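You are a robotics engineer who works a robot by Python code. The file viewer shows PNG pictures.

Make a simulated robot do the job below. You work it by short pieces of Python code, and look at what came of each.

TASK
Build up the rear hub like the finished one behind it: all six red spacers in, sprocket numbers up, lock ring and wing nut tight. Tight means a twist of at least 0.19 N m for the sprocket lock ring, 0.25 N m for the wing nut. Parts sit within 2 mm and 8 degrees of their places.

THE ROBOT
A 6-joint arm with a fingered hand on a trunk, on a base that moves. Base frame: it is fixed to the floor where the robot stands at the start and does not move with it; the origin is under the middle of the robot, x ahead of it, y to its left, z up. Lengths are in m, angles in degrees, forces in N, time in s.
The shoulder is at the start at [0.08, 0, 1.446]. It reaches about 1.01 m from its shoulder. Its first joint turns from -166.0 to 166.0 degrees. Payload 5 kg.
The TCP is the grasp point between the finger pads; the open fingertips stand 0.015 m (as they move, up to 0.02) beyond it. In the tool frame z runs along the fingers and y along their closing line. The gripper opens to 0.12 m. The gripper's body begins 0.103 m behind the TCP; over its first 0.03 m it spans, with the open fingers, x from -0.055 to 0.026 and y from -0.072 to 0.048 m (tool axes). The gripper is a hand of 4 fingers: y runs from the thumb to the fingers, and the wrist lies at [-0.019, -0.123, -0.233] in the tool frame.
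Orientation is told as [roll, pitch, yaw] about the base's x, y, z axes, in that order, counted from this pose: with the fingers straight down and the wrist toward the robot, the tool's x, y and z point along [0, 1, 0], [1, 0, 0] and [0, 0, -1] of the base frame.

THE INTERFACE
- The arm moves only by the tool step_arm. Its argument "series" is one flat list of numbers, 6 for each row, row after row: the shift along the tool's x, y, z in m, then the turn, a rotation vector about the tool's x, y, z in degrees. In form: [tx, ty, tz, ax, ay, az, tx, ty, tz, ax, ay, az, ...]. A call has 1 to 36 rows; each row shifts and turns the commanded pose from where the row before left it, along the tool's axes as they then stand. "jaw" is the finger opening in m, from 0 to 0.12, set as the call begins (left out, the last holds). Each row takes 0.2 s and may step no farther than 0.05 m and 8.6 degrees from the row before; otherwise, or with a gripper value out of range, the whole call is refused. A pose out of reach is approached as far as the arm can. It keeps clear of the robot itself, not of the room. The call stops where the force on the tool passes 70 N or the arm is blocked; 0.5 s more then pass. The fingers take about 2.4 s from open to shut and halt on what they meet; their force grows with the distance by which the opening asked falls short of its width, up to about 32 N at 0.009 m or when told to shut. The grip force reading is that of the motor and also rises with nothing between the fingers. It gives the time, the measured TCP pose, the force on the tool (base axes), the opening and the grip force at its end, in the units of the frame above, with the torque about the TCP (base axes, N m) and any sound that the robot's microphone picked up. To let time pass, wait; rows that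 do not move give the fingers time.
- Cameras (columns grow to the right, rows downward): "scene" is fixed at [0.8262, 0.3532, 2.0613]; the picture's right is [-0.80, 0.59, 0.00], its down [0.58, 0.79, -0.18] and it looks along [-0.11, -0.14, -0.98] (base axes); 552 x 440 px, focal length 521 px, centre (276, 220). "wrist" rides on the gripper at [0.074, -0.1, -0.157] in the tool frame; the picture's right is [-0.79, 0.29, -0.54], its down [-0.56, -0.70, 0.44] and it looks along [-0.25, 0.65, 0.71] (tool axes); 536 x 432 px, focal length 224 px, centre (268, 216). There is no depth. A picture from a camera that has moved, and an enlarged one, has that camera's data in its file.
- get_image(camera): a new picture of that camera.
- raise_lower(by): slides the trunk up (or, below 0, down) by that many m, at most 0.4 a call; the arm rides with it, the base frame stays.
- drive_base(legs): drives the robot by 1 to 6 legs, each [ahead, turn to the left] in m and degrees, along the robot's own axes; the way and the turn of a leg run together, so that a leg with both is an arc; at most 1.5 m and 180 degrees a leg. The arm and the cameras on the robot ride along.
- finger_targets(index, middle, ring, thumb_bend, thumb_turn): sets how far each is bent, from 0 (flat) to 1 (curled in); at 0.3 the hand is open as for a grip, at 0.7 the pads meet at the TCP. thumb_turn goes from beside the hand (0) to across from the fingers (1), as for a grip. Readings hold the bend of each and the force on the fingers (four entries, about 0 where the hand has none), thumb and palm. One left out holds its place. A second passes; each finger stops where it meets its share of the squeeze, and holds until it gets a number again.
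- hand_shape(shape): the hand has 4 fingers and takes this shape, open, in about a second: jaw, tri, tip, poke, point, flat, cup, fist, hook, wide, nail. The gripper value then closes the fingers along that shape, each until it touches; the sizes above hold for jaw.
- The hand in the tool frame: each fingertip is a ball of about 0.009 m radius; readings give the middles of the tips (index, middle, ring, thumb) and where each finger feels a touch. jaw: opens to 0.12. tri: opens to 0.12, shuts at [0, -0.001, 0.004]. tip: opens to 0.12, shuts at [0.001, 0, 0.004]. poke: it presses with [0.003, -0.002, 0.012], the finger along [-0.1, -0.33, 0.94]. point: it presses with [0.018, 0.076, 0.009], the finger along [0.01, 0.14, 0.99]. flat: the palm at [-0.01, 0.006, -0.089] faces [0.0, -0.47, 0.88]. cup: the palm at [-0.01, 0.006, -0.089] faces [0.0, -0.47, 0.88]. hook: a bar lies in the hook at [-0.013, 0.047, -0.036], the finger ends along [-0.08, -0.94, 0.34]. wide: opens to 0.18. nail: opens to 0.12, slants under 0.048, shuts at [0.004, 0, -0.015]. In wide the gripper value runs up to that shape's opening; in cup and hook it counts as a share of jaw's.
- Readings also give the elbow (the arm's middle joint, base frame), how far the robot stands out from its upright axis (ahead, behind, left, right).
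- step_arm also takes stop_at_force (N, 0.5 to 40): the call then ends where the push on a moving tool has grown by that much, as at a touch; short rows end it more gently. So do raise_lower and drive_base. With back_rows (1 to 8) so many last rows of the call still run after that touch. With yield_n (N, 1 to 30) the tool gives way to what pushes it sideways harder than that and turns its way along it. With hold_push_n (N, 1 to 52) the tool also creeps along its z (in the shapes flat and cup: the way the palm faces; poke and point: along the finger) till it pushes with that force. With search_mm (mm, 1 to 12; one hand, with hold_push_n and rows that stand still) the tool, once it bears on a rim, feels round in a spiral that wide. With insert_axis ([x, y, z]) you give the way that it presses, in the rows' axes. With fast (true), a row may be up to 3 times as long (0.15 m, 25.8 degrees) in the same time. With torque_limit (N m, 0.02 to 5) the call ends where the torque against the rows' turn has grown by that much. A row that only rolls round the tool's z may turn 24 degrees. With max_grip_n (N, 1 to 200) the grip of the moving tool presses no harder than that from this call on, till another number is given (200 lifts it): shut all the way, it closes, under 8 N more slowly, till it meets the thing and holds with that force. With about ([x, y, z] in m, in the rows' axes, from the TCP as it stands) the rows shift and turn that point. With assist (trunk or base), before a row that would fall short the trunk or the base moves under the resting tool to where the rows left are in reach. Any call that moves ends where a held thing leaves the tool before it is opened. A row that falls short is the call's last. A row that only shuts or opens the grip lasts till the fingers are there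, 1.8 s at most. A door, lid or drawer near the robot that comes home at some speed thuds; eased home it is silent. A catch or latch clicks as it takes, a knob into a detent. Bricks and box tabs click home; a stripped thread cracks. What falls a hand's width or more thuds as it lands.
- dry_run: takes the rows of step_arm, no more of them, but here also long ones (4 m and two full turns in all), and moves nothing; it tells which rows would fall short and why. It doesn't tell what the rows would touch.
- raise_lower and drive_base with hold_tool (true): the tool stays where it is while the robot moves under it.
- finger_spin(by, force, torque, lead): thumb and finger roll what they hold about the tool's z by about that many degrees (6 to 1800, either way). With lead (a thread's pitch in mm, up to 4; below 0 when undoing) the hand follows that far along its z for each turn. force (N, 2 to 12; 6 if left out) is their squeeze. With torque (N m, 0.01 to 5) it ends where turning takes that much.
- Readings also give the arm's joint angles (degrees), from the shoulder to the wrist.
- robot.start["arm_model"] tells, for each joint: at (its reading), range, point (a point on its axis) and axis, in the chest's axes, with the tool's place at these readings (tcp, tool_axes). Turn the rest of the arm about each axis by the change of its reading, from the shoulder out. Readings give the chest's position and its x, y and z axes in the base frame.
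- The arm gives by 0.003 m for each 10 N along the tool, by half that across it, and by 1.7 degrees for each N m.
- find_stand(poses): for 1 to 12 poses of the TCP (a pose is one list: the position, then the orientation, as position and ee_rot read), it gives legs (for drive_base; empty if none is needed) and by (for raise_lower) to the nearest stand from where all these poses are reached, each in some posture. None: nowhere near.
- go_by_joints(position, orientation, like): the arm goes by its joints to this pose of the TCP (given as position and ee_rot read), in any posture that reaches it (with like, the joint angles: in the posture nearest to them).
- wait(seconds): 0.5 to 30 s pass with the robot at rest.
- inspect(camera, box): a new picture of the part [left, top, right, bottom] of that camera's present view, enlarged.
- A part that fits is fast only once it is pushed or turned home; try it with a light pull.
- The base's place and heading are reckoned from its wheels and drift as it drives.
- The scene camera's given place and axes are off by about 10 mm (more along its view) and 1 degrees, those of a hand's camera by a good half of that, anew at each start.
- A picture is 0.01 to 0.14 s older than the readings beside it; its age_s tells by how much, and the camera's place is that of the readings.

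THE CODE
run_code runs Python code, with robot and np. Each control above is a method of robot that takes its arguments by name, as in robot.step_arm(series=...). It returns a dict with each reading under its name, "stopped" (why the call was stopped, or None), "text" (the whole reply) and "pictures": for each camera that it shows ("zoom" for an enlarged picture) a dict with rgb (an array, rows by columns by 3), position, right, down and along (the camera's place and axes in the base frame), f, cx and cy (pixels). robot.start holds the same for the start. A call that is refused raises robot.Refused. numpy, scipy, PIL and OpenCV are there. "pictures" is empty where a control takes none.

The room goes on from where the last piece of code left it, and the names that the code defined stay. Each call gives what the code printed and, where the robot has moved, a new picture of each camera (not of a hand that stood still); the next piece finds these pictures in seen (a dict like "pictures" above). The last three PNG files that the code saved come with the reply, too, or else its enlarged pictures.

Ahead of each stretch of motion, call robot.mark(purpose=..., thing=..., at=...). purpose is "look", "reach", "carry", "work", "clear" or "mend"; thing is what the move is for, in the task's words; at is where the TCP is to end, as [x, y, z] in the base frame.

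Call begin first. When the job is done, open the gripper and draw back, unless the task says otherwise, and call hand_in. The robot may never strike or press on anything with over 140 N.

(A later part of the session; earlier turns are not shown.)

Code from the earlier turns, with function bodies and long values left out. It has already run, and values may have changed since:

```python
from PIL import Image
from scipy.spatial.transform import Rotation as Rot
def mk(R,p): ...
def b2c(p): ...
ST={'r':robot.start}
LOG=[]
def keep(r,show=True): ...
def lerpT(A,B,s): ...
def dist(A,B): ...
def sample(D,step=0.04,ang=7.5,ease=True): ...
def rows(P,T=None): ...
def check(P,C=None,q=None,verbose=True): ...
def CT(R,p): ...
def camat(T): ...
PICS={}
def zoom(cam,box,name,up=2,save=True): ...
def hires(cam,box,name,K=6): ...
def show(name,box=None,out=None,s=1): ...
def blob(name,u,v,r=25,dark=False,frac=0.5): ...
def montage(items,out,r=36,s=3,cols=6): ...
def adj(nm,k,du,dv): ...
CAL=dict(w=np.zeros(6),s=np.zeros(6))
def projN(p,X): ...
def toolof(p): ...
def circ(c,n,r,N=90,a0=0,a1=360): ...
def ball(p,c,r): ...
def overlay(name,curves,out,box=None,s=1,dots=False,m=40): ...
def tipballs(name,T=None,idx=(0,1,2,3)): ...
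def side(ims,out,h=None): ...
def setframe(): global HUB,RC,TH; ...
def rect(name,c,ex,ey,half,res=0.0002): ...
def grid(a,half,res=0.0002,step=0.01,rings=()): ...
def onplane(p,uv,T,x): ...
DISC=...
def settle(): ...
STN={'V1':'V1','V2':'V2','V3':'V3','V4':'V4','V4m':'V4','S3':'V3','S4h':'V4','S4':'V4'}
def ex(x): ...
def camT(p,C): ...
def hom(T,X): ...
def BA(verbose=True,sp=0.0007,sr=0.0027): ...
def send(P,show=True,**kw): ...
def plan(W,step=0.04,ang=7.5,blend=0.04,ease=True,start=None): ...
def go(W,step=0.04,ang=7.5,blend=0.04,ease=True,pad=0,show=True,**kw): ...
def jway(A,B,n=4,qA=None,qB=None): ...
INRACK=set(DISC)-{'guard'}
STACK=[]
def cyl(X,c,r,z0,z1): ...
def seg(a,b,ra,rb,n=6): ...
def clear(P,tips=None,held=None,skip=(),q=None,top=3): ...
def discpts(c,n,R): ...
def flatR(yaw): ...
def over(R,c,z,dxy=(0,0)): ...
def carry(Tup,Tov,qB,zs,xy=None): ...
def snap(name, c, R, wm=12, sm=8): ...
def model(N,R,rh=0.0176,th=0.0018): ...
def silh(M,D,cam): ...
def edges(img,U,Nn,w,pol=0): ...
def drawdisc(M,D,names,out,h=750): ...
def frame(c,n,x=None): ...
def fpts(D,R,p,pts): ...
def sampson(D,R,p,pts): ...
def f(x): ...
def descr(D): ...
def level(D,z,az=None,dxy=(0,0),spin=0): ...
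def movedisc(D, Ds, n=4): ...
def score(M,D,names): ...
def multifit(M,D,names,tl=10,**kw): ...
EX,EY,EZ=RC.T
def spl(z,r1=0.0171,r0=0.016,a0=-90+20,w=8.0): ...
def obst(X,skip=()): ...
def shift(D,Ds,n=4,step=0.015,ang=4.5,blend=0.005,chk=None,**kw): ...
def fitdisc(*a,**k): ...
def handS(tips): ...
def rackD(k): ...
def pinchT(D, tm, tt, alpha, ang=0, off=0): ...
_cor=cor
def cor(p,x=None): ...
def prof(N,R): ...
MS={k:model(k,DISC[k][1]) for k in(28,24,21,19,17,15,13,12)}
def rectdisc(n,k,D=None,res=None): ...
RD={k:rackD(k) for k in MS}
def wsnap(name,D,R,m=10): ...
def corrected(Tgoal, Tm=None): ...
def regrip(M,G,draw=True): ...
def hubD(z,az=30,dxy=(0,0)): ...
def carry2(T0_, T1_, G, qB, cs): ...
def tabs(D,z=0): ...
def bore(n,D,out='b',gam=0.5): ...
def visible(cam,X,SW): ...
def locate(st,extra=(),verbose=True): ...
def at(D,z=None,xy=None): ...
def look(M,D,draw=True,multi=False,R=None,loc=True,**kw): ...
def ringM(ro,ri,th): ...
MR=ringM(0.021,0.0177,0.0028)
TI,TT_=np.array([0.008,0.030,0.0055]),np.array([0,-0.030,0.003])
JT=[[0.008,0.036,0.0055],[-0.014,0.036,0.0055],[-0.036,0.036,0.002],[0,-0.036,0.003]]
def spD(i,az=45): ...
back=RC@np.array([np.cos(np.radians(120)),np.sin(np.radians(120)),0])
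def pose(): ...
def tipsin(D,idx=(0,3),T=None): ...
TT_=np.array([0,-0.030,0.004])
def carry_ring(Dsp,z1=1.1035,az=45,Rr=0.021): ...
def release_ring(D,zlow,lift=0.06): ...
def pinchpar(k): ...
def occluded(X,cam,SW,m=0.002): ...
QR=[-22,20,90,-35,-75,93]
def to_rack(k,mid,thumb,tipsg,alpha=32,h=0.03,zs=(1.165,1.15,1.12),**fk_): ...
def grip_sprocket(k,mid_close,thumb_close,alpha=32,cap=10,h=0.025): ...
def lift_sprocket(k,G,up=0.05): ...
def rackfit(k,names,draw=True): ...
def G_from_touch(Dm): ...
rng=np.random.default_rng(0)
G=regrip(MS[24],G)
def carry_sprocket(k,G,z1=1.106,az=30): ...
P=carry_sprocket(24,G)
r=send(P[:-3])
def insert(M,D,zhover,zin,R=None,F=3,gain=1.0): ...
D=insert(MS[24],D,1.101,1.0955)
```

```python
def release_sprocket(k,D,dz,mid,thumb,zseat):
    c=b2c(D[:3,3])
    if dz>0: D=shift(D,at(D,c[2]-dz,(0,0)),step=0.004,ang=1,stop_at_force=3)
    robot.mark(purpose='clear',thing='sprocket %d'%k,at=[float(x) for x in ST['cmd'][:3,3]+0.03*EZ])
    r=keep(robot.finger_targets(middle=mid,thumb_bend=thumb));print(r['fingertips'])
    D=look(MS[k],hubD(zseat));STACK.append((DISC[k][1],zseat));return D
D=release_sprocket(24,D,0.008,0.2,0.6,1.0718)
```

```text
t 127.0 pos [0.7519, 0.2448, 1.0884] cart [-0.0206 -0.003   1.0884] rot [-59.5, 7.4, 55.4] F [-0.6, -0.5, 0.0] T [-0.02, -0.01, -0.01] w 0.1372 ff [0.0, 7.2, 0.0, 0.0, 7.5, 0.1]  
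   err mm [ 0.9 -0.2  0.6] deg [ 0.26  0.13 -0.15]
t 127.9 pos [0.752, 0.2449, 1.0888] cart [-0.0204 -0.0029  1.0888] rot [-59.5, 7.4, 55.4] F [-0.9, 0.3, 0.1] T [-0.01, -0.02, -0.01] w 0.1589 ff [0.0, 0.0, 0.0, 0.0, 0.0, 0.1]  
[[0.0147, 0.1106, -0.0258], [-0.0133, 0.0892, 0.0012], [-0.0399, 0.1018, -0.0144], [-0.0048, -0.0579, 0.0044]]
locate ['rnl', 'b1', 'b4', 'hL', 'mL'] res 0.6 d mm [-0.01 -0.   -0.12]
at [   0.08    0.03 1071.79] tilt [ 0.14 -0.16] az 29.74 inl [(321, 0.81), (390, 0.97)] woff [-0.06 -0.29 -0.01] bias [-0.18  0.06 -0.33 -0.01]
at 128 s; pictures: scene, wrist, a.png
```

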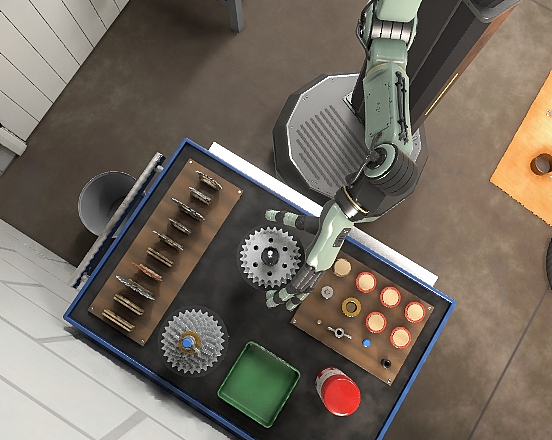

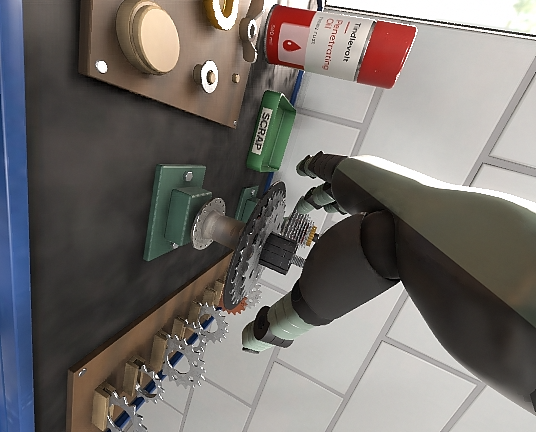

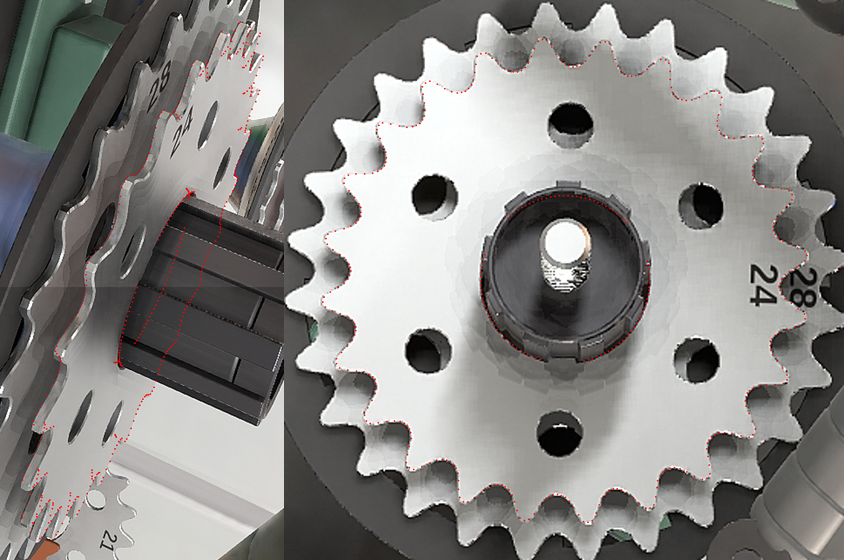

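```python
def to_spacer(i,az=45,zh=0.001):
    Dsp=spD(i,az);Tg=pinchT(Dsp,TI,TT_,45);Tg[2,3]+=zh
    A=ST['cmd'].copy();A[:3,3]+=0.022*EZ+0.010*back
    B=A.copy();B[:3,3]+=0.045*back
    C1=lerpT(B,Tg,0.8);C1[2,3]=1.065
    Tpre=Tg.copy();Tpre[2,3]+=0.02
    P1=plan([A,B],step=0.025,blend=0.015);P2=plan([C1,Tpre],step=0.018,blend=0.04,start=B)
    clear(P1);m,e=check(P1+P2);assert m>3 and e<1e-3;clear(P2,JT)
    robot.mark(purpose='reach',thing='red spacer %d'%(i+1),at=[float(x) for x in Tg[:3,3]])
    r=send(P1)
    if r['stopped']: return
    r=send(P2,jaw=0.054);print(r['shape'],r['fingertips'])
    Tm=lerpT(locate(None),pose(),0.4)
    r=go(corrected(Tg,Tm),step=0.008,stop_at_force=3);tipsin(Dsp)
    if r['stopped']: return
    r=keep(robot.step_arm(series=[0]*6,jaw=0.035,max_grip_n=5));tipsin(Dsp)
    snap('g',Dsp[:3,3],0.035);side([Image.fromarray(PICS[n]['rgb']) for n in('Wg','Sg')],'a',h=450)
    return Dsp
Dsp=to_spacer(1)
```

```text
clear: [(('hand', 'st0'), 19.9, 0), (('hand', 'st1'), 20.1, 0), (('hand', 'st2'), 20.6, 0)]
rows 18 margin 28 err 0.0 maxdq 3.3 end q [-69.  -1. 105. -45. -62.  -2.]
clear: [(('hand', 'st0'), 19.2, 0), (('hand', 'st1'), 19.9, 0), (('hand', 'st2'), 21.0, 0)]
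t 129.3 pos [0.7071, 0.2775, 1.1105] cart [-0.0491  0.0446  1.1105] rot [-59.7, 7.3, 55.5] F [-0.3, 0.3, 0.1] T [-0.03, 0.0, 0.01] w 0.159 ff [0.0, 0.0, 0.1, 0.0, 0.0, 0.0]  
   err mm [-0.1 -0.2  0.7] deg [ 0.15 -0.06 -0.03]
t 132.5 pos [0.6321, 0.4067, 1.0077] cart [-0.068   0.1927  1.0077] rot [-44.7, -6.3, 63.3] F [0.9, -0.4, 0.8] T [-0.01, -0.01, -0.02] w 0.0545 ff [0.0, 0.0, 0.0, 0.0, 0.0, 0.0]  
   err mm [0.9 1.5 1.2] deg [-0.07  0.02 -0.19]
jaw [[0.0076, 0.0356, 0.0044], [-0.0138, 0.0369, 0.0051], [-0.0359, 0.0371, 0.0004], [0.0005, -0.0381, 0.0025]]
locate ['b1', 'b2', 'b3'] res 0.5 d mm [0.07 0.53 0.01]
t 134.1 pos [0.6311, 0.406, 0.9861] cart [-0.0692  0.1925  0.9861] rot [-44.7, -6.3, 63.3] F [0.4, 0.1, -0.1] T [-0.01, -0.01, -0.02] w 0.0543 ff [0.0, 0.0, 0.1, 0.0, 0.6, 0.0]  
   err mm [0.9 0.8 0.6] deg [-0.07  0.02 -0.19]
tips [[36.4, 1.0, 2.3], [-38.0, 1.5, 1.4]] touch [[-40.1, -3.1, -10.9]] grip 0.1
t 135.4 pos [0.6314, 0.4059, 0.9861] cart [-0.0689  0.1923  0.9861] rot [-44.7, -6.3, 63.3] F [0.5, 0.0, 1.3] T [-0.01, -0.02, -0.02] w 0.0373 ff [3.7, 0.1, 0.0, 0.0, 3.6, 0.1]  
tips [[27.7, 1.4, 0.5], [-29.3, 1.8, 1.9]] touch [[22.0, 2.5, 0.9], [-21.2, 0.8, 0.7]] grip 4.6
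at 135 s; pictures: scene, wrist, a.png
```

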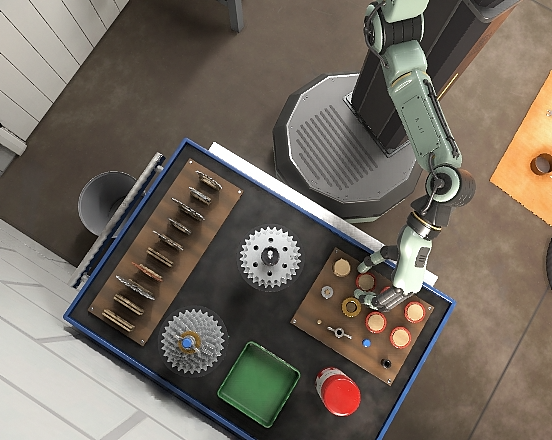

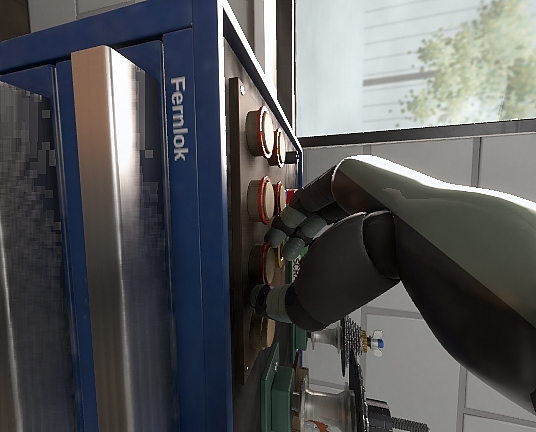

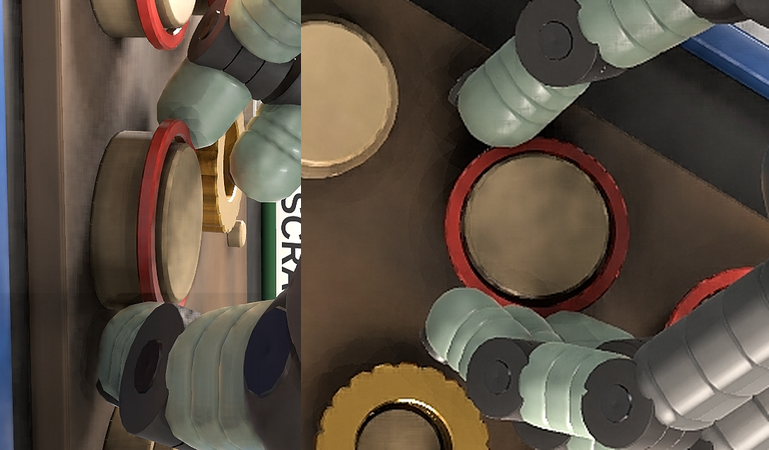

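```python
def bring_spacer(i,Dsp,z1=1.1042):
    P,Gs=carry_ring(Dsp,z1);m,e=check(P);assert m>3;clear(P[2:-3],held=hom(Gs,circ([0,0,0],[0,0,1],0.019)),top=3)
    robot.mark(purpose='carry',thing='red spacer %d'%(i+1),at=[float(x) for x in (hubD(1.09,45)@np.linalg.inv(Gs))[:3,3]])
    r=send(P);print(r['fingertips'],r['gripper_force'])
    return look(MR,pose()@Gs,R=0.03,multi=True,tl=6)
D=bring_spacer(1,Dsp)
```

```text
rows 17 margin 16 err 0.0 maxdq 5.1 end q [-36.  -2. 124. -13. -63. -41.]
clear: [(('held', 'axle'), 22.1, 11), (('hand', 'axle'), 23.9, 11), (('hand', 'table'), 25.7, 0)]
t 139.2 pos [0.7704, 0.2542, 1.1128] cart [ 0.0001 -0.0015  1.1128] rot [-45.1, -6.3, 63.1] F [0.1, 1.0, -0.4] T [-0.02, 0.02, 0.02] w 0.0365 ff [3.8, 0.0, 0.1, 0.0, 3.8, 0.0]  
   err mm [ 0.9 -1.2  1.4] deg [-0.25 -0.22 -0.2 ]
[[0.0081, 0.0267, 0.005], [-0.0147, 0.0247, 0.0046], [-0.0354, 0.0223, 0.0], [-0.0005, -0.0299, 0.003]] 5.3
locate ['b4', 'hL', 'hR'] res 1.6 d mm [ 0.43  1.1  -0.63]
at [   1.     -2.26 1105.05] tilt [ 0.9  -0.07] az 44.63 inl [(187, 0.88), (225, 0.92)] woff [ 0.    0.21 -0.02] bias [ 0.02  0.11 -0.05 -0.29]
at 139 s; pictures: scene, wrist, a.png
```

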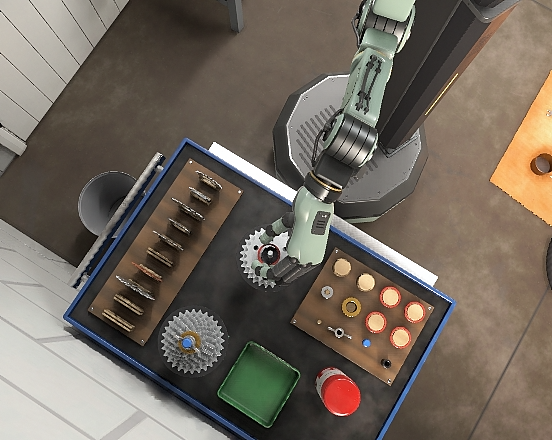

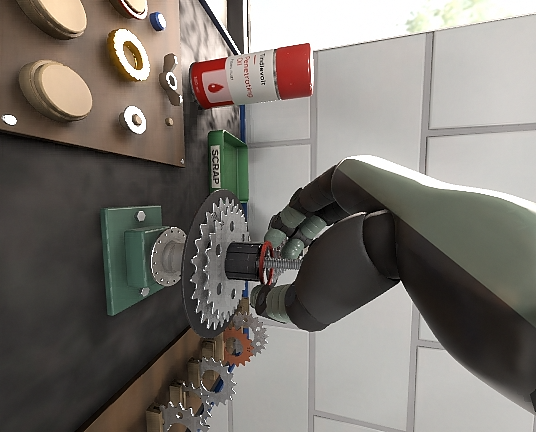

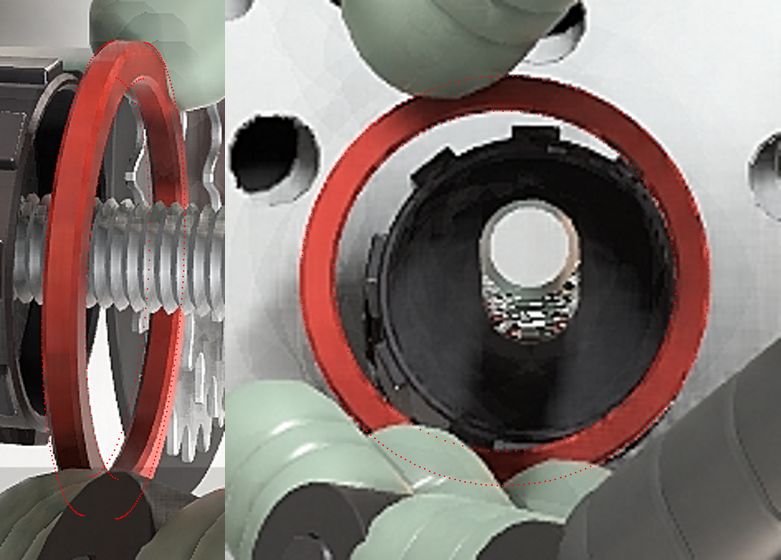

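```python
def center_insert(M,D,zhover,zin,R=None,F=3,tol=1.4):
    c=b2c(D[:3,3])
    if np.hypot(*c[:2])>tol*1e-3:
        D=shift(D,at(D,zhover+0.0005,(0,0)),step=0.002,ang=1,stop_at_force=F);D=look(M,D,R=R)
    return insert(M,D,zhover,zin,R=R,F=F)
D=center_insert(MR,D,1.1017,1.095,R=0.03,F=2.5)
```

```text
t 140.3 pos [0.7677, 0.2564, 1.1083] cart [-0.0015  0.0016  1.1083] rot [-45.1, -6.3, 63.1] F [-0.3, 0.3, 0.2] T [0.03, -0.01, 0.0] w 0.0365 ff [3.9, 0.0, 0.0, 0.0, 3.8, 0.0]  
   err mm [ 0.3 -0.4 -0.2] deg [-0.25 -0.22 -0.2 ]
locate ['b1', 'b4', 'hL', 'hR'] res 2.4 d mm [-0.27  0.49 -0.03]
at [  -0.18    0.39 1102.08] tilt [0.15 0.33] az 44.63 inl [(177, 0.86), (221, 0.95)] woff [ 0.01  0.1  -0.01] bias [ 0.04  0.1   0.02 -0.14]
t 141.9 pos [0.7688, 0.2576, 1.1014] cart [-0.      0.0022  1.1014] rot [-45.1, -6.2, 63.1] F [0.3, -0.4, -0.2] T [0.01, -0.01, 0.03] w 0.0365 ff [3.9, 0.1, 0.0, 0.0, 3.8, 0.0]  
   err mm [ 1.6  0.6 -0.1] deg [-0.31 -0.15 -0.2 ]
locate ['b1', 'b4', 'hL', 'hR'] res 2.3 d mm [-0.24  0.21  0.03]
at [  -0.      0.5  1095.06] tilt [0.14 0.63] az 44.63 inl [(138, 0.97), (179, 0.97)] woff [-0.02  0.14 -0.01] bias [-0.03  0.08 -0.16 -0.12]
at 142 s; pictures: scene, wrist, a.png
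```

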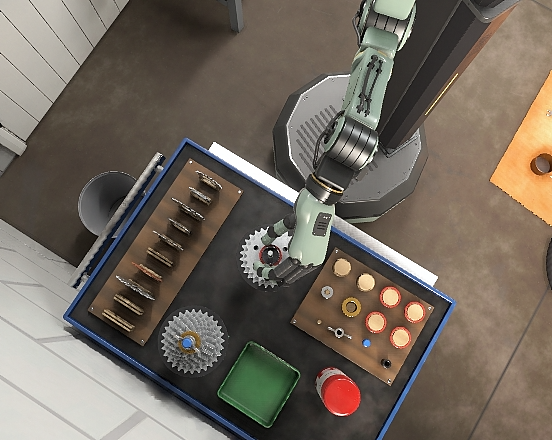

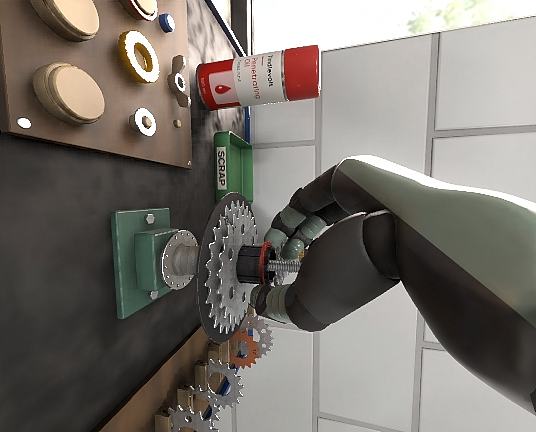

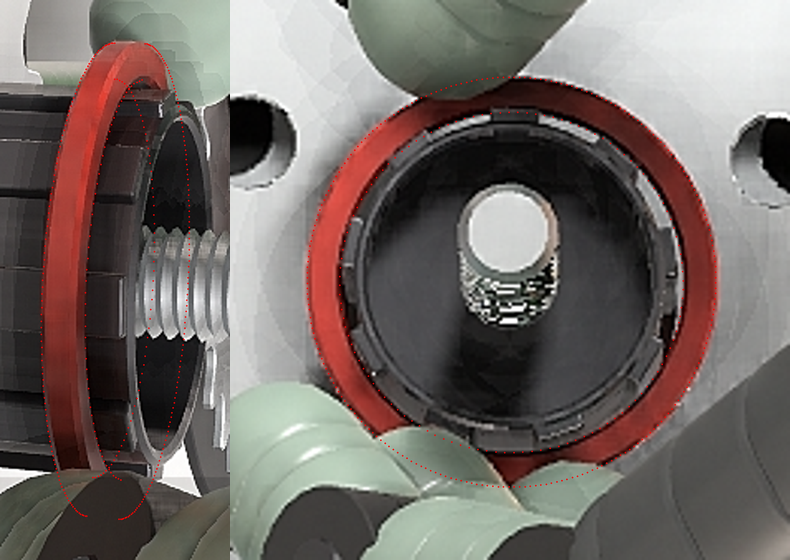

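```python
def release_ring(D,zlow,lift=0.055,jaw=0.06):
    if zlow is not None: D=shift(D,at(D,zlow,(0,0)),step=0.005,ang=1,stop_at_force=3)
    robot.mark(purpose='clear',thing='red spacer',at=[float(x) for x in ST['cmd'][:3,3]+lift*EZ])
    A=ST['cmd'].copy();A[:3,3]+=lift*EZ
    return send([ST['cmd']]*3+plan(A,step=0.025),jaw=jaw,max_grip_n=200)
r=release_ring(D,1.086);print(r['fingertips'])
Dq=look(MR,hubD(1.0742,45),R=0.03)
tips21=[[0.009,0.0765,0.0],[-0.014,0.105,-0.006],[-0.04,0.10,-0.014],[0,-0.0405,0.004]]
def pinch2(k,D,ti,tt,alpha): return pinchT(D,ti,tt,alpha,*pinchpar(k))
for al in(30,35,40): clear([pinch2(21,RD[21],[0.008,0.0615,0.005],[0,-0.0405,0.004],al)],[[0.008,0.0615,0.005]]+tips21[1:],q=QR,top=4)
```

```text
t 143.1 pos [0.7682, 0.2556, 1.0923] cart [-0.0014  0.0006  1.0923] rot [-45.1, -6.3, 63.1] F [-0.6, 0.6, -0.5] T [-0.01, -0.01, 0.01] w 0.0365 ff [3.9, 0.0, 0.0, 0.1, 4.2, 0.1]  
   err mm [ 0.3 -0.5 -0.1] deg [-0.25 -0.22 -0.2 ]
t 146.2 pos [0.7687, 0.2547, 1.1481] cart [-0.0012 -0.0004  1.1481] rot [-45.1, -6.3, 63.1] F [0.5, -0.4, 0.6] T [0.02, -0.01, 0.01] w 0.0584 ff [0.1, 0.1, 0.1, 0.0, 0.0, 0.1]  
   err mm [ 0.4 -1.5  0.7] deg [-0.25 -0.22 -0.2 ]
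[[0.008, 0.0381, 0.0041], [-0.0141, 0.0391, 0.005], [-0.0355, 0.0402, 0.0004], [-0.0001, -0.04, 0.0042]]
locate ['b4', 'hL', 'hR'] res 1.5 d mm [-0.07  0.55 -0.79]
at [   0.05   -0.1  1073.67] tilt [ 0.86 -0.25] az 45.00 inl [(226, 0.98), (253, 0.9)] woff [ 0.02 -0.1   0.  ] bias [-0.32  0.09 -0.29 -0.1 ]
clear: [(('hand', 'rack21'), -3.4, 0), (('hand', 'rackrust'), 14.7, 0), (('arm', 'axle'), 18.1, 0), (('hand', 'model'), 21.0, 0)]
clear: [(('hand', 'rack21'), -3.2, 0), (('hand', 'rackrust'), 12.0, 0), (('arm', 'axle'), 13.1, 0), (('hand', 'rack17'), 15.5, 0)]
clear: [(('hand', 'rack21'), -3.0, 0), (('arm', 'axle'), 5.5, 0), (('hand', 'axle'), 5.8, 0), (('hand', 'rack17'), 6.1, 0)]
at 146 s; pictures: scene, wrist, a.png
```

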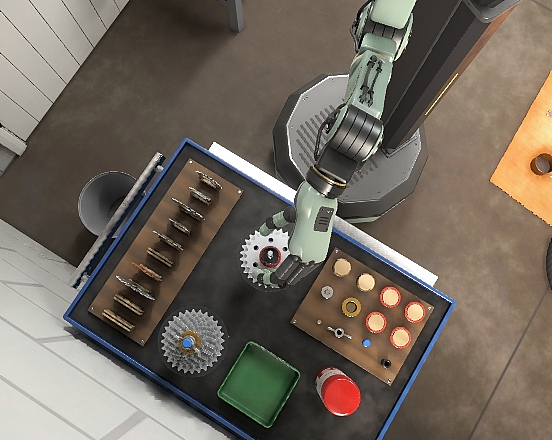

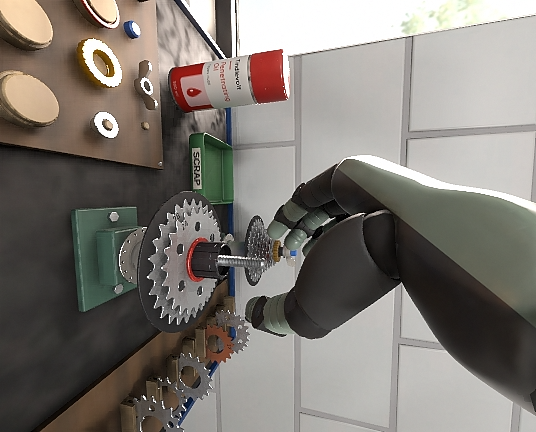

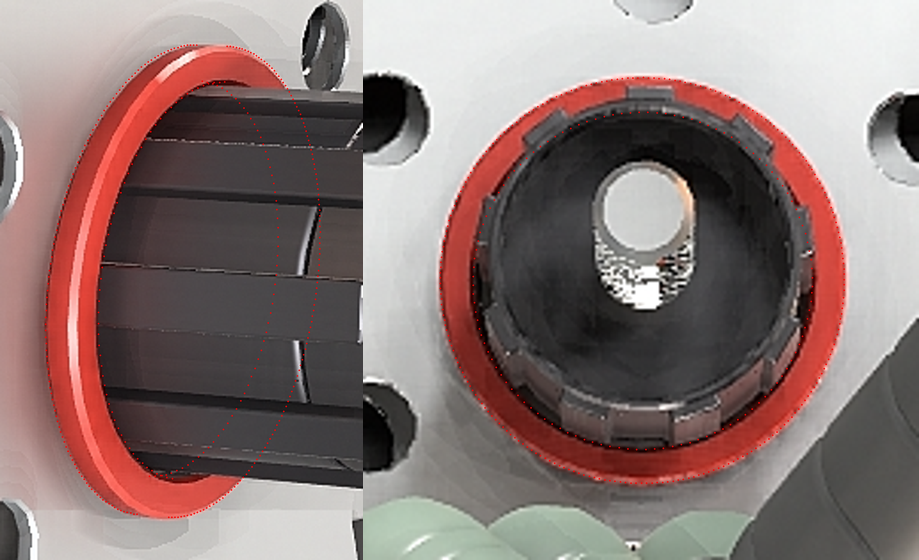

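```python
def idx_z(y): return float(np.interp(y,[0.009,0.03,0.04,0.05,0.06,0.0685,0.082],[0.005,0.005,0.0055,0.0055,0.005,0.004,-0.002]))
def graspT(k,D,tt,alpha,gap=0.0,h=0.0):
    L=2*(DISC[k][1]+0.0062)*np.cos(np.radians(pinchpar(k)[0]));y=tt[1]+np.sqrt(L*L-(0.008-tt[0])**2)
    T=pinchT(D,[0.008,y,idx_z(y)],tt,alpha,*pinchpar(k));T[:3,3]+=-D[:3,0]*gap+h*EZ;return T,y
def to_rack(k,ib,alpha=32,h=0.025):
    tt=np.array(ST['r']['fingertips'][3]);Tg,y=graspT(k,RD[k],tt,alpha)
    robot.mark(purpose='reach',thing='sprocket %d'%k,at=[float(x) for x in Tg[:3,3]])
    r=keep(robot.finger_targets(index=ib,middle=0.13,ring=0.13));print(r['bend'],r['fingertips'])
    tg=[[0.009,y+0.015,0.002],[-0.014,0.103,-0.005],[-0.04,0.098,-0.012],list(tt)]
    Ta,_=graspT(k,RD[k],tt,alpha,0.0075,h+0.05);Tb,_=graspT(k,RD[k],tt,alpha,0.0075,h)
    J=jway(ST['cmd'],Ta,4,qB=QR);p0,p1=ST['cmd'][:3,3],Ta[:3,3]
    for w,s,z in zip(J,(0.25,0.58,0.87),(1.175,1.165,1.125)): w[:3,3]=p0*(1-s)+p1*s;w[2,3]=z
    P=plan(J+[Ta,Tb],step=0.03,ang=7.5,blend=0.035);m,e=check(P);clear(P,tg,top=4);assert m>3
    return P
P=to_rack(21,0.24)
```

```text
t 147.4 pos [0.7687, 0.2547, 1.1481] cart [-0.0012 -0.0004  1.1481] rot [-45.1, -6.3, 63.1] F [-0.6, 0.4, -2.1] T [0.0, -0.03, 0.01] w 0.0959 ff [0.1, 0.1, 0.1, 0.0, 0.0, 0.0]  
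[0.31, 0.18, 0.18, 0.51, 0.99] [[0.0083, 0.0695, 0.003], [-0.0147, 0.094, -0.0025], [-0.0388, 0.091, -0.0099], [-0.0001, -0.04, 0.0042]]
rows 23 margin 19 err 0.0 maxdq 9.3 end q [-24.  31.  67. -44. -74. 109.]
clear: [(('hand', 'rack21'), 6.7, 22), (('hand', 'axle'), 25.1, 0), (('hand', 'model'), 28.3, 19), (('arm', 'axle'), 29.3, 22)]
at 147 s; pictures: scene, wrist
```

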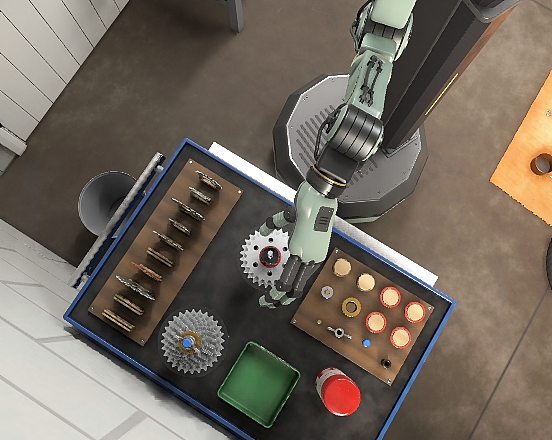

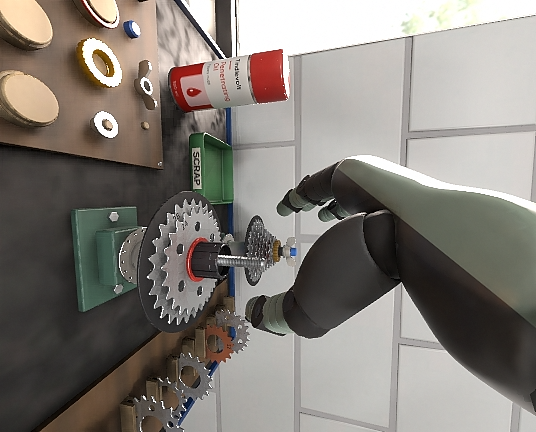

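```python
r=send(P);print(r['bend'],r['fingertips'])
def see_rack(k):
    wsnap('Wg',RD[k],DISC[k][1],14);STN.pop('Wg',None);CAL['TT'].pop('Wg',None)
    best=max(((score(MS[k],E,['Wg']),i,E) for i,E in enumerate([RD[k]@ex([a,0,b,0,0,0]) for a in(-.001,0,.001) for b in np.arange(-.003,.0031,.00075)])),key=lambda x:x[0])[2]
    Dm=fitdisc(MS[k],best,['Wg'],ws=(6,4,3),wsig=1e-5,prior=[.001,.001,.001,.01,.005,.01],verbose=False);print('seen offset mm',((b2c(Dm[:3,3])-b2c(RD[k][:3,3]))*1000).round(1))
    P_,_=silh(MS[k],Dm,cor('Wg'));im=overlay('Wg',[hom(Dm,P_)],None,s='fit',dots=True);side([im],'a',h=600)
    return mk(RD[k][:3,:3],Dm[:3,3])
Dm=see_rack(21);tipsin(Dm)
```

```text
t 152.5 pos [1.011, 0.1624, 1.0351] cart [ 0.1861 -0.1797  1.0351] rot [32.4, -2.0, -71.3] F [0.4, 0.6, 0.2] T [0.0, 0.04, 0.02] w 0.1051 ff [0.0, 0.0, 0.0, 0.0, 0.0, 0.0]  
   err mm [1.6 1.4 0.5] deg [ 0.16 -0.17 -0.08]
[0.24, 0.13, 0.13, 0.33, 1.0] [[0.0086, 0.0786, 0.0], [-0.0141, 0.1039, -0.0053], [-0.0385, 0.0992, -0.0124], [-0.0001, -0.04, 0.0042]]
seen offset mm [-0.  -0.2  0. ]
tips [[59.0, 30.4, 1.8], [-59.3, 18.1, -1.7]] touch [] grip 0.2
at 152 s; pictures: scene, wrist, a.png
```

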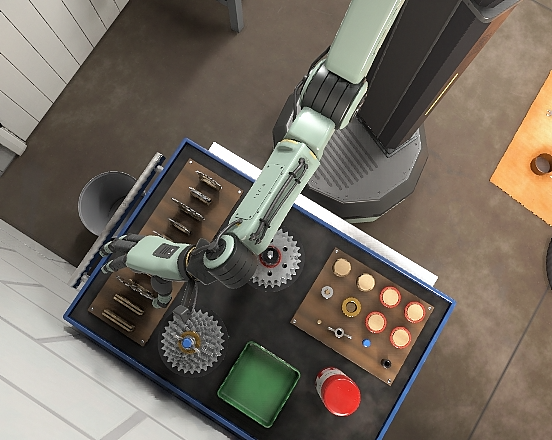

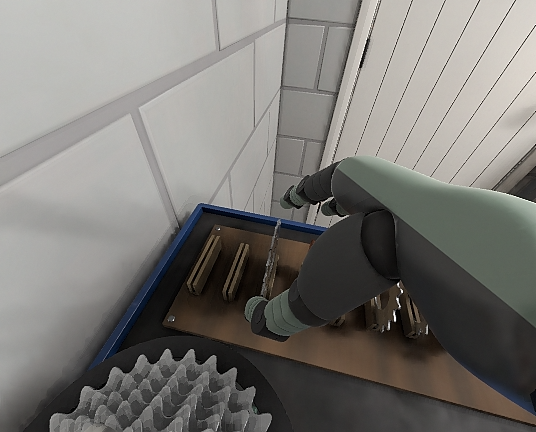

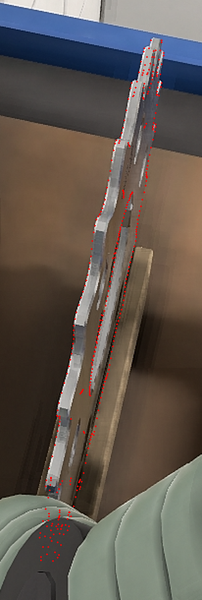

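```python
def close_on(k,Dm,alpha=32,short=0.006,gap=0.0015):
    tt=np.array(ST['r']['fingertips'][3]);Tm=toolof('Wg')
    A,y=graspT(k,Dm,tt,alpha,0.0065,0.001);B,_=graspT(k,Dm,tt,alpha,gap,0)
    r=go([corrected(A,Tm),corrected(B,Tm)],step=0.008,ang=4,blend=0.002,stop_at_force=3);tipsin(Dm)
    if r['stopped']: return
    b=0.3+(0.0685-(y-short))/0.149;print('index bend',b)
    r=keep(robot.finger_targets(index=float(round(b,3))));tipsin(Dm);print(r['fingertips'],'mean F',r.get('mean force'));ST['ib']=b
close_on(21,Dm);show('Wg',None,'a',0.2)
```

```text
t 154.3 pos [1.014, 0.1545, 1.0088] cart [ 0.1858 -0.1881  1.0088] rot [32.4, -2.0, -71.3] F [-0.6, 1.0, 0.0] T [0.01, 0.01, 0.02] w 0.1054 ff [0.0, 0.1, 0.0, 0.0, 0.5, 0.1]  
   err mm [ 1.2 -0.8 -0.1] deg [ 0.16 -0.17 -0.08]
tips [[67.4, 4.1, 2.1], [-51.0, -8.4, -2.0]] touch [[-41.8, -7.0, -1.0]] grip 0.7
index bend 0.390660419423971
t 155.6 pos [1.0138, 0.1543, 1.0087] cart [ 0.1855 -0.1882  1.0087] rot [32.4, -2.0, -71.3] F [1.0, -0.6, 0.5] T [0.01, -0.02, 0.01] w 0.0885 ff [2.6, 0.1, 0.0, 0.0, 2.0, 0.0]  
tips [[49.8, -0.7, -1.4], [-54.2, -8.1, -0.8]] touch [[42.0, -0.3, 0.5], [-44.9, -6.8, -1.1]] grip 2.3
[[0.0085, 0.0605, 0.0048], [-0.0141, 0.1039, -0.0053], [-0.0385, 0.0992, -0.0124], [-0.0004, -0.0434, 0.0036]] mean F [0.01, 0.19, 0.12]
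at 156 s; pictures: scene, wrist, a.png
```

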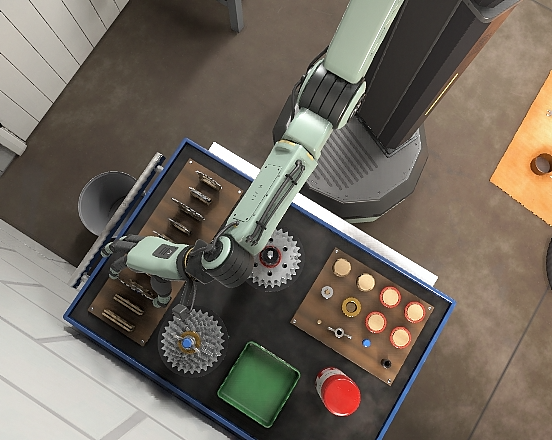

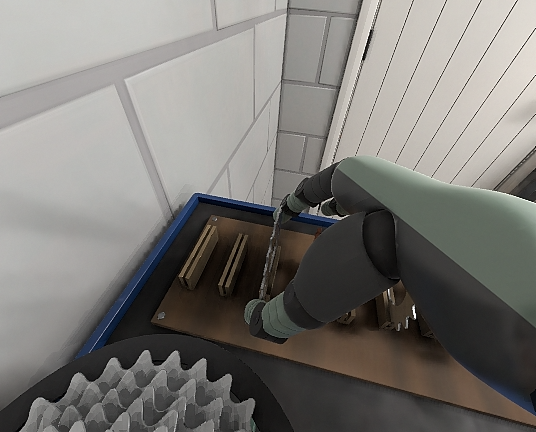

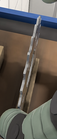

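```python
r=keep(robot.finger_targets(index=0.455));tipsin(Dm);print(r['fingertips'],'mean F',r.get('mean force'))
show('Wg',None,'a',0.2)
```

```text
t 156.6 pos [1.0143, 0.1522, 1.0091] cart [ 0.1852 -0.1903  1.0091] rot [32.4, -2.3, -71.1] F [3.3, -3.7, 1.4] T [-0.09, -0.04, 0.12] w 0.0855 ff [9.8, 0.1, 0.0, 0.1, 5.9, 0.1]  
tips [[43.7, -0.3, -2.7], [-56.6, -7.2, 0.1]] touch [[37.7, 1.5, 1.4], [-49.7, -6.6, 0.0]] grip 7.8
[[0.0093, 0.0522, 0.0052], [-0.0141, 0.1039, -0.0053], [-0.0385, 0.0992, -0.0124], [-0.0005, -0.0479, 0.0024]] mean F [1.06, -1.8, 1.51]
at 157 s; pictures: scene, wrist, a.png
```

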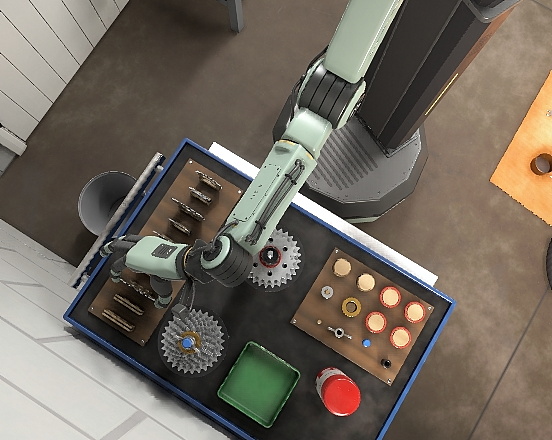

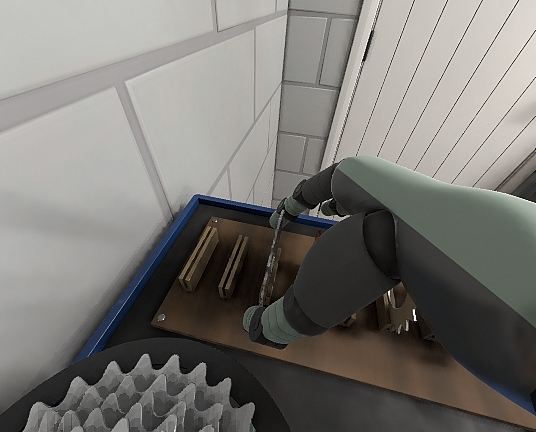

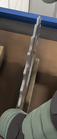

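```python
def lift_sprocket(k,G,up=0.06,side_=0.0):
    robot.mark(purpose='carry',thing='sprocket %d'%k,at=[float(x) for x in (hubD(1.095)@np.linalg.inv(G))[:3,3]])
    A0=ST['cmd'].copy();A0[:3,3]+=side_*EY+0.002*EZ
    A=A0.copy();A[2,3]+=0.016;B=A.copy();B[2,3]+=up-0.018
    r=send([A0]+plan(A,step=0.006,ease=False,start=A0)+plan(B,step=0.016,start=A));print(r['fingertips'],r['finger forces'])
    if r['stopped']: return None
    INRACK.discard(k);return held_fit(k,G)
def held_fit(k,G,n=10):
    D0=pose()@G;wsnap('Wg',D0,DISC[k][1],18);STN.pop('Wg',None);CAL['TT'].pop('Wg',None)
    U=projN(_cor(dict(robot.start['pictures']['scene'],cam='scene')),hom(D0,circ([0,0,0],[0,0,1],DISC[k][1])));hires('scene',[*(U.min(0)-10),*(U.max(0)+10)],'Sg')
    r=ST['r'];t=[hom(np.linalg.inv(D0)@pose(),np.array(x)) for x in r['touch'] if x is not None];D0=D0@mk(np.eye(3),[(t[0][0]+t[-1][0])/2,0,(t[0][2]+t[-1][2])/2]);best=[]
    for i in range(n):
        E=D0@ex(rng.normal(size=6)*[.0015,.002,.001,.04,.03,.03]*(i>0));E=fitdisc(MS[k],E,['Wg','Sg'],ws=(12,7,4),verbose=False,prior=[.003,.003,.003,.1,.1,.08]);best.append((score(MS[k],E,['Wg','Sg']),E))
    best.sort(key=lambda b:-b[0]);D=best[0][1];G2=np.linalg.inv(pose())@D;E=np.linalg.inv(G)@G2
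    print('scores',[round(float(b[0]),2) for b in best[:4]],'moved in hand mm',(E[:3,3]*1000).round(1),'deg',np.degrees(Rot.from_matrix(E[:3,:3]).as_rotvec()).round(1))
    drawdisc(MS[k],D,['Wg','Sg'],'a',h=520);tipsin(D,T=pose());return G2
G=lift_sprocket(21,G_from_touch(Dm),side_=-0.004)
```

```text
t 158.8 pos [1.0154, 0.1512, 1.059] cart [ 0.1858 -0.1917  1.059 ] rot [32.2, -2.0, -71.2] F [0.2, 0.0, 0.1] T [0.02, 0.01, -0.02] w 0.0603 ff [0.0, 0.0, 0.1, 0.0, 0.0, 0.1] STOP stopped in row 9: the held thing left the tool; the commanded pose is now the measured one
[[0.0079, 0.0351, 0.0071], [-0.0141, 0.1039, -0.0053], [-0.0385, 0.0992, -0.0124], [-0.0019, -0.0387, 0.0037]] [0.0, 0.0, 0.1, 0.0, 0.0, 0.1]
at 159 s; pictures: scene, wrist
```

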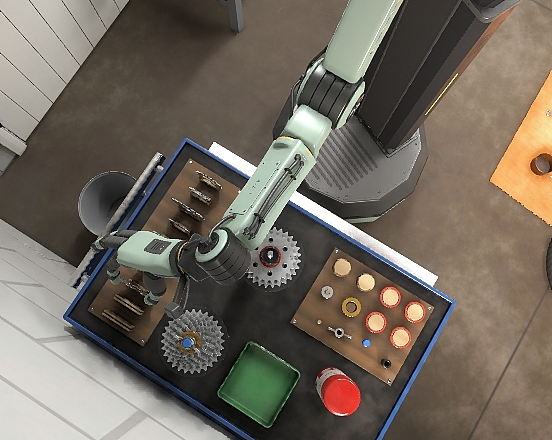

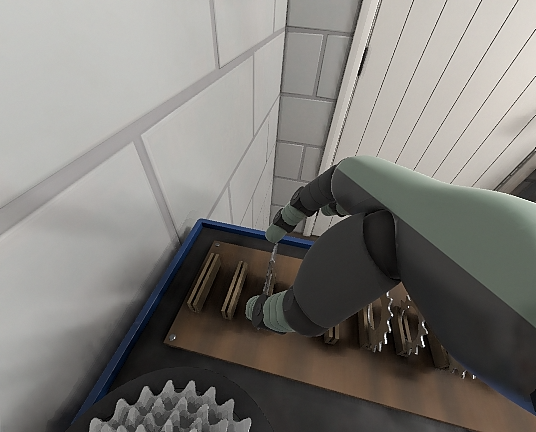

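```python
print(ST['r']['text'])
hires('scene',[95,255,175,325],'Sg');wsnap('Wg',RD[21],0.055,14)
P_,_=silh(MS[21],RD[21],cor('Wg'));Q_,_=silh(MS[21],RD[21],cor('Sg'))
side([overlay('Wg',[hom(RD[21],P_)],None,s='fit',dots=True),overlay('Sg',[hom(RD[21],Q_)],None,s='fit',dots=True)],'a',h=750)
```

```text
clock: 158.8
position: [1.0154, 0.1512, 1.059]
ee_rot: [32.2, -2.0, -71.2]
ft_force: [0.2, 0.0, 0.1]
ft_torque: [0.02, 0.01, -0.02]
width: 0.0603
gripper_force: 0.1
shape: fingers
bend: [0.51, 0.13, 0.13, 0.51, 0.99]
finger forces: [0.0, 0.0, 0.1, 0.0, 0.0, 0.1]
fingertips: [[0.0079, 0.0351, 0.0071], [-0.0141, 0.1039, -0.0053], [-0.0385, 0.0992, -0.0124], [-0.0019, -0.0387, 0.0037]]
joint angles: [-23.1, 31.3, 0.0, 70.8, -42.4, -76.4, 105.4]
elbow: [0.5259, 0.0952, 1.2072]
joints allow a turn about the tool's z of: [80.0, -250.0]
trunk travel left (down, up): [-0.815, 0.025]
robot x, y, heading: [0.2238, 0.0005, -0.1]
stands out: [0.829, 0.296, 0.338, 0.338]
chest position: [0.2199, 0.0004, 1.5368]
chest axes: [[1.0, -0.0031, -0.0002], [0.0031, 1.0, -0.0001], [0.0002, 0.0001, 1.0]]
stopped in row 9: the held thing left the tool; the commanded pose is now the measured one
at 159 s; pictures: a.png
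```

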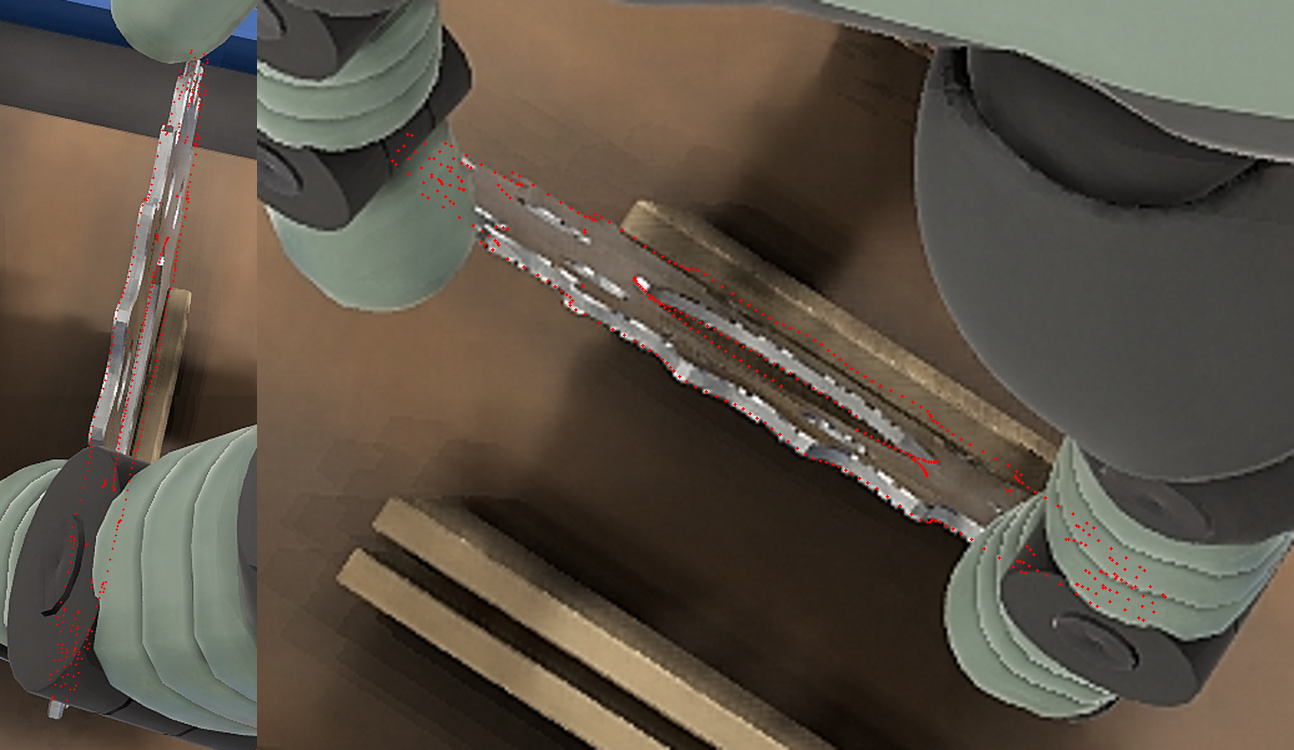

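```python
import inspect as _i
r=ST['r'];print({k:v for k,v in r.items() if k not in('pictures','text')})
a=robot.get_image(camera='scene')['pictures']['scene']['rgb'];b=robot.get_image(camera='wrist')['pictures']['wrist']['rgb']
side([Image.fromarray(a),Image.fromarray(b)],'a',h=800)
for L in LOG[-14:]:
    print(L['clock'],b2c(L['position']).round(4),L['ft_force'],L.get('mean force'),L['finger forces'],L['fingertips'][0],L['fingertips'][1],L['fingertips'][3],L.get('bend'))
```

```text
{'stopped': 'stopped in row 9: the held thing left the tool; the commanded pose is now the measured one', 'clock': 158.8, 'position': [1.0154, 0.1512, 1.059], 'ee_rot': [32.2, -2.0, -71.2], 'ft_force': [0.2, 0.0, 0.1], 'ft_torque': [0.02, 0.01, -0.02], 'width': 0.0603, 'gripper_force': 0.1, 'shape': 'fingers', 'bend': [0.51, 0.13, 0.13, 0.51, 0.99], 'finger forces': [0.0, 0.0, 0.1, 0.0, 0.0, 0.1], 'fingertips': [[0.0079, 0.0351, 0.0071], [-0.0141, 0.1039, -0.0053], [-0.0385, 0.0992, -0.0124], [-0.0019, -0.0387, 0.0037]], 'joint angles': [-23.1, 31.3, 0.0, 70.8, -42.4, -76.4, 105.4], 'elbow': [0.5259, 0.0952, 1.2072], "joints allow a turn about the tool's z of": [80.0, -250.0], 'trunk travel left (down, up)': [-0.815, 0.025], 'robot x, y, heading': [0.2238, 0.0005, -0.1], 'stands out': [0.829, 0.296, 0.338, 0.338], 'chest position': [0.2199, 0.0004, 1.5368], 'chest axes': [[1.0, -0.0031, -0.0002], [0.0031, 1.0, -0.0001], [0.0002, 0.0001, 1.0]], 'stopped in row 9': 'the held thing left the tool; the commanded pose is now the measured one'}
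132.5 [-0.068   0.1927  1.0077] [0.9, -0.4, 0.8] None [0.0, 0.0, 0.0, 0.0, 0.0, 0.0] [0.0076, 0.0356, 0.0044] [-0.0138, 0.0369, 0.0051] [0.0005, -0.0381, 0.0025] [0.52, 0.52, 0.52, 0.52, 1.0]
134.1 [-0.0692  0.1925  0.9861] [0.4, 0.1, -0.1] None [0.0, 0.0, 0.1, 0.0, 0.6, 0.0] [0.0076, 0.0356, 0.0044] [-0.0138, 0.0369, 0.0051] [-0.0014, -0.0383, 0.0031] [0.52, 0.52, 0.52, 0.52, 1.0]
135.4 [-0.0689  0.1923  0.9861] [0.5, 0.0, 1.3] [0.05, -0.14, 0.24] [3.7, 0.1, 0.0, 0.0, 3.6, 0.1] [0.0081, 0.0267, 0.005] [-0.0146, 0.0266, 0.0043] [-0.0002, -0.0296, 0.0025] [0.58, 0.59, 0.62, 0.57, 1.0]
139.2 [ 0.0001 -0.0015  1.1128] [0.1, 1.0, -0.4] None [3.8, 0.0, 0.1, 0.0, 3.8, 0.0] [0.0081, 0.0267, 0.005] [-0.0147, 0.0247, 0.0046] [-0.0005, -0.0299, 0.003] [0.58, 0.6, 0.62, 0.57, 1.0]
140.3 [-0.0015  0.0016  1.1083] [-0.3, 0.3, 0.2] None [3.9, 0.0, 0.0, 0.0, 3.8, 0.0] [0.0081, 0.0267, 0.005] [-0.0147, 0.0247, 0.0046] [-0.0005, -0.0299, 0.003] [0.58, 0.6, 0.62, 0.57, 1.0]
141.9 [-0.      0.0022  1.1014] [0.3, -0.4, -0.2] None [3.9, 0.1, 0.0, 0.0, 3.8, 0.0] [0.0081, 0.0267, 0.005] [-0.0147, 0.0247, 0.0046] [-0.0005, -0.0299, 0.003] [0.58, 0.6, 0.62, 0.57, 1.0]
143.1 [-0.0014  0.0006  1.0923] [-0.6, 0.6, -0.5] None [3.9, 0.0, 0.0, 0.1, 4.2, 0.1] [0.0081, 0.0267, 0.005] [-0.0147, 0.0247, 0.0046] [-0.0005, -0.0299, 0.003] [0.58, 0.6, 0.62, 0.57, 1.0]
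146.2 [-0.0012 -0.0004  1.1481] [0.5, -0.4, 0.6] None [0.1, 0.1, 0.1, 0.0, 0.0, 0.1] [0.008, 0.0381, 0.0041] [-0.0141, 0.0391, 0.005] [-0.0001, -0.04, 0.0042] [0.5, 0.5, 0.5, 0.5, 1.0]
147.4 [-0.0012 -0.0004  1.1481] [-0.6, 0.4, -2.1] [0.05, -0.03, 0.05] [0.1, 0.1, 0.1, 0.0, 0.0, 0.0] [0.0083, 0.0695, 0.003] [-0.0147, 0.094, -0.0025] [-0.0001, -0.04, 0.0042] [0.31, 0.18, 0.18, 0.51, 0.99]
152.5 [ 0.1861 -0.1797  1.0351] [0.4, 0.6, 0.2] None [0.0, 0.0, 0.0, 0.0, 0.0, 0.0] [0.0086, 0.0786, 0.0] [-0.0141, 0.1039, -0.0053] [-0.0001, -0.04, 0.0042] [0.24, 0.13, 0.13, 0.33, 1.0]
154.3 [ 0.1858 -0.1881  1.0088] [-0.6, 1.0, 0.0] None [0.0, 0.1, 0.0, 0.0, 0.5, 0.1] [0.0086, 0.0786, 0.0] [-0.0141, 0.1039, -0.0053] [0.0003, -0.0402, 0.0047] [0.24, 0.13, 0.13, 0.33, 1.0]
155.6 [ 0.1855 -0.1882  1.0087] [1.0, -0.6, 0.5] [0.01, 0.19, 0.12] [2.6, 0.1, 0.0, 0.0, 2.0, 0.0] [0.0085, 0.0605, 0.0048] [-0.0141, 0.1039, -0.0053] [-0.0004, -0.0434, 0.0036] [0.36, 0.13, 0.13, 0.35, 1.0]
156.6 [ 0.1852 -0.1903  1.0091] [3.3, -3.7, 1.4] [1.06, -1.8, 1.51] [9.8, 0.1, 0.0, 0.1, 5.9, 0.1] [0.0093, 0.0522, 0.0052] [-0.0141, 0.1039, -0.0053] [-0.0005, -0.0479, 0.0024] [0.41, 0.13, 0.13, 0.36, 1.0]
158.8 [ 0.1858 -0.1917  1.059 ] [0.2, 0.0, 0.1] None [0.0, 0.0, 0.1, 0.0, 0.0, 0.1] [0.0079, 0.0351, 0.0071] [-0.0141, 0.1039, -0.0053] [-0.0019, -0.0387, 0.0037] [0.51, 0.13, 0.13, 0.51, 0.99]
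at 159 s; pictures: a.png
```

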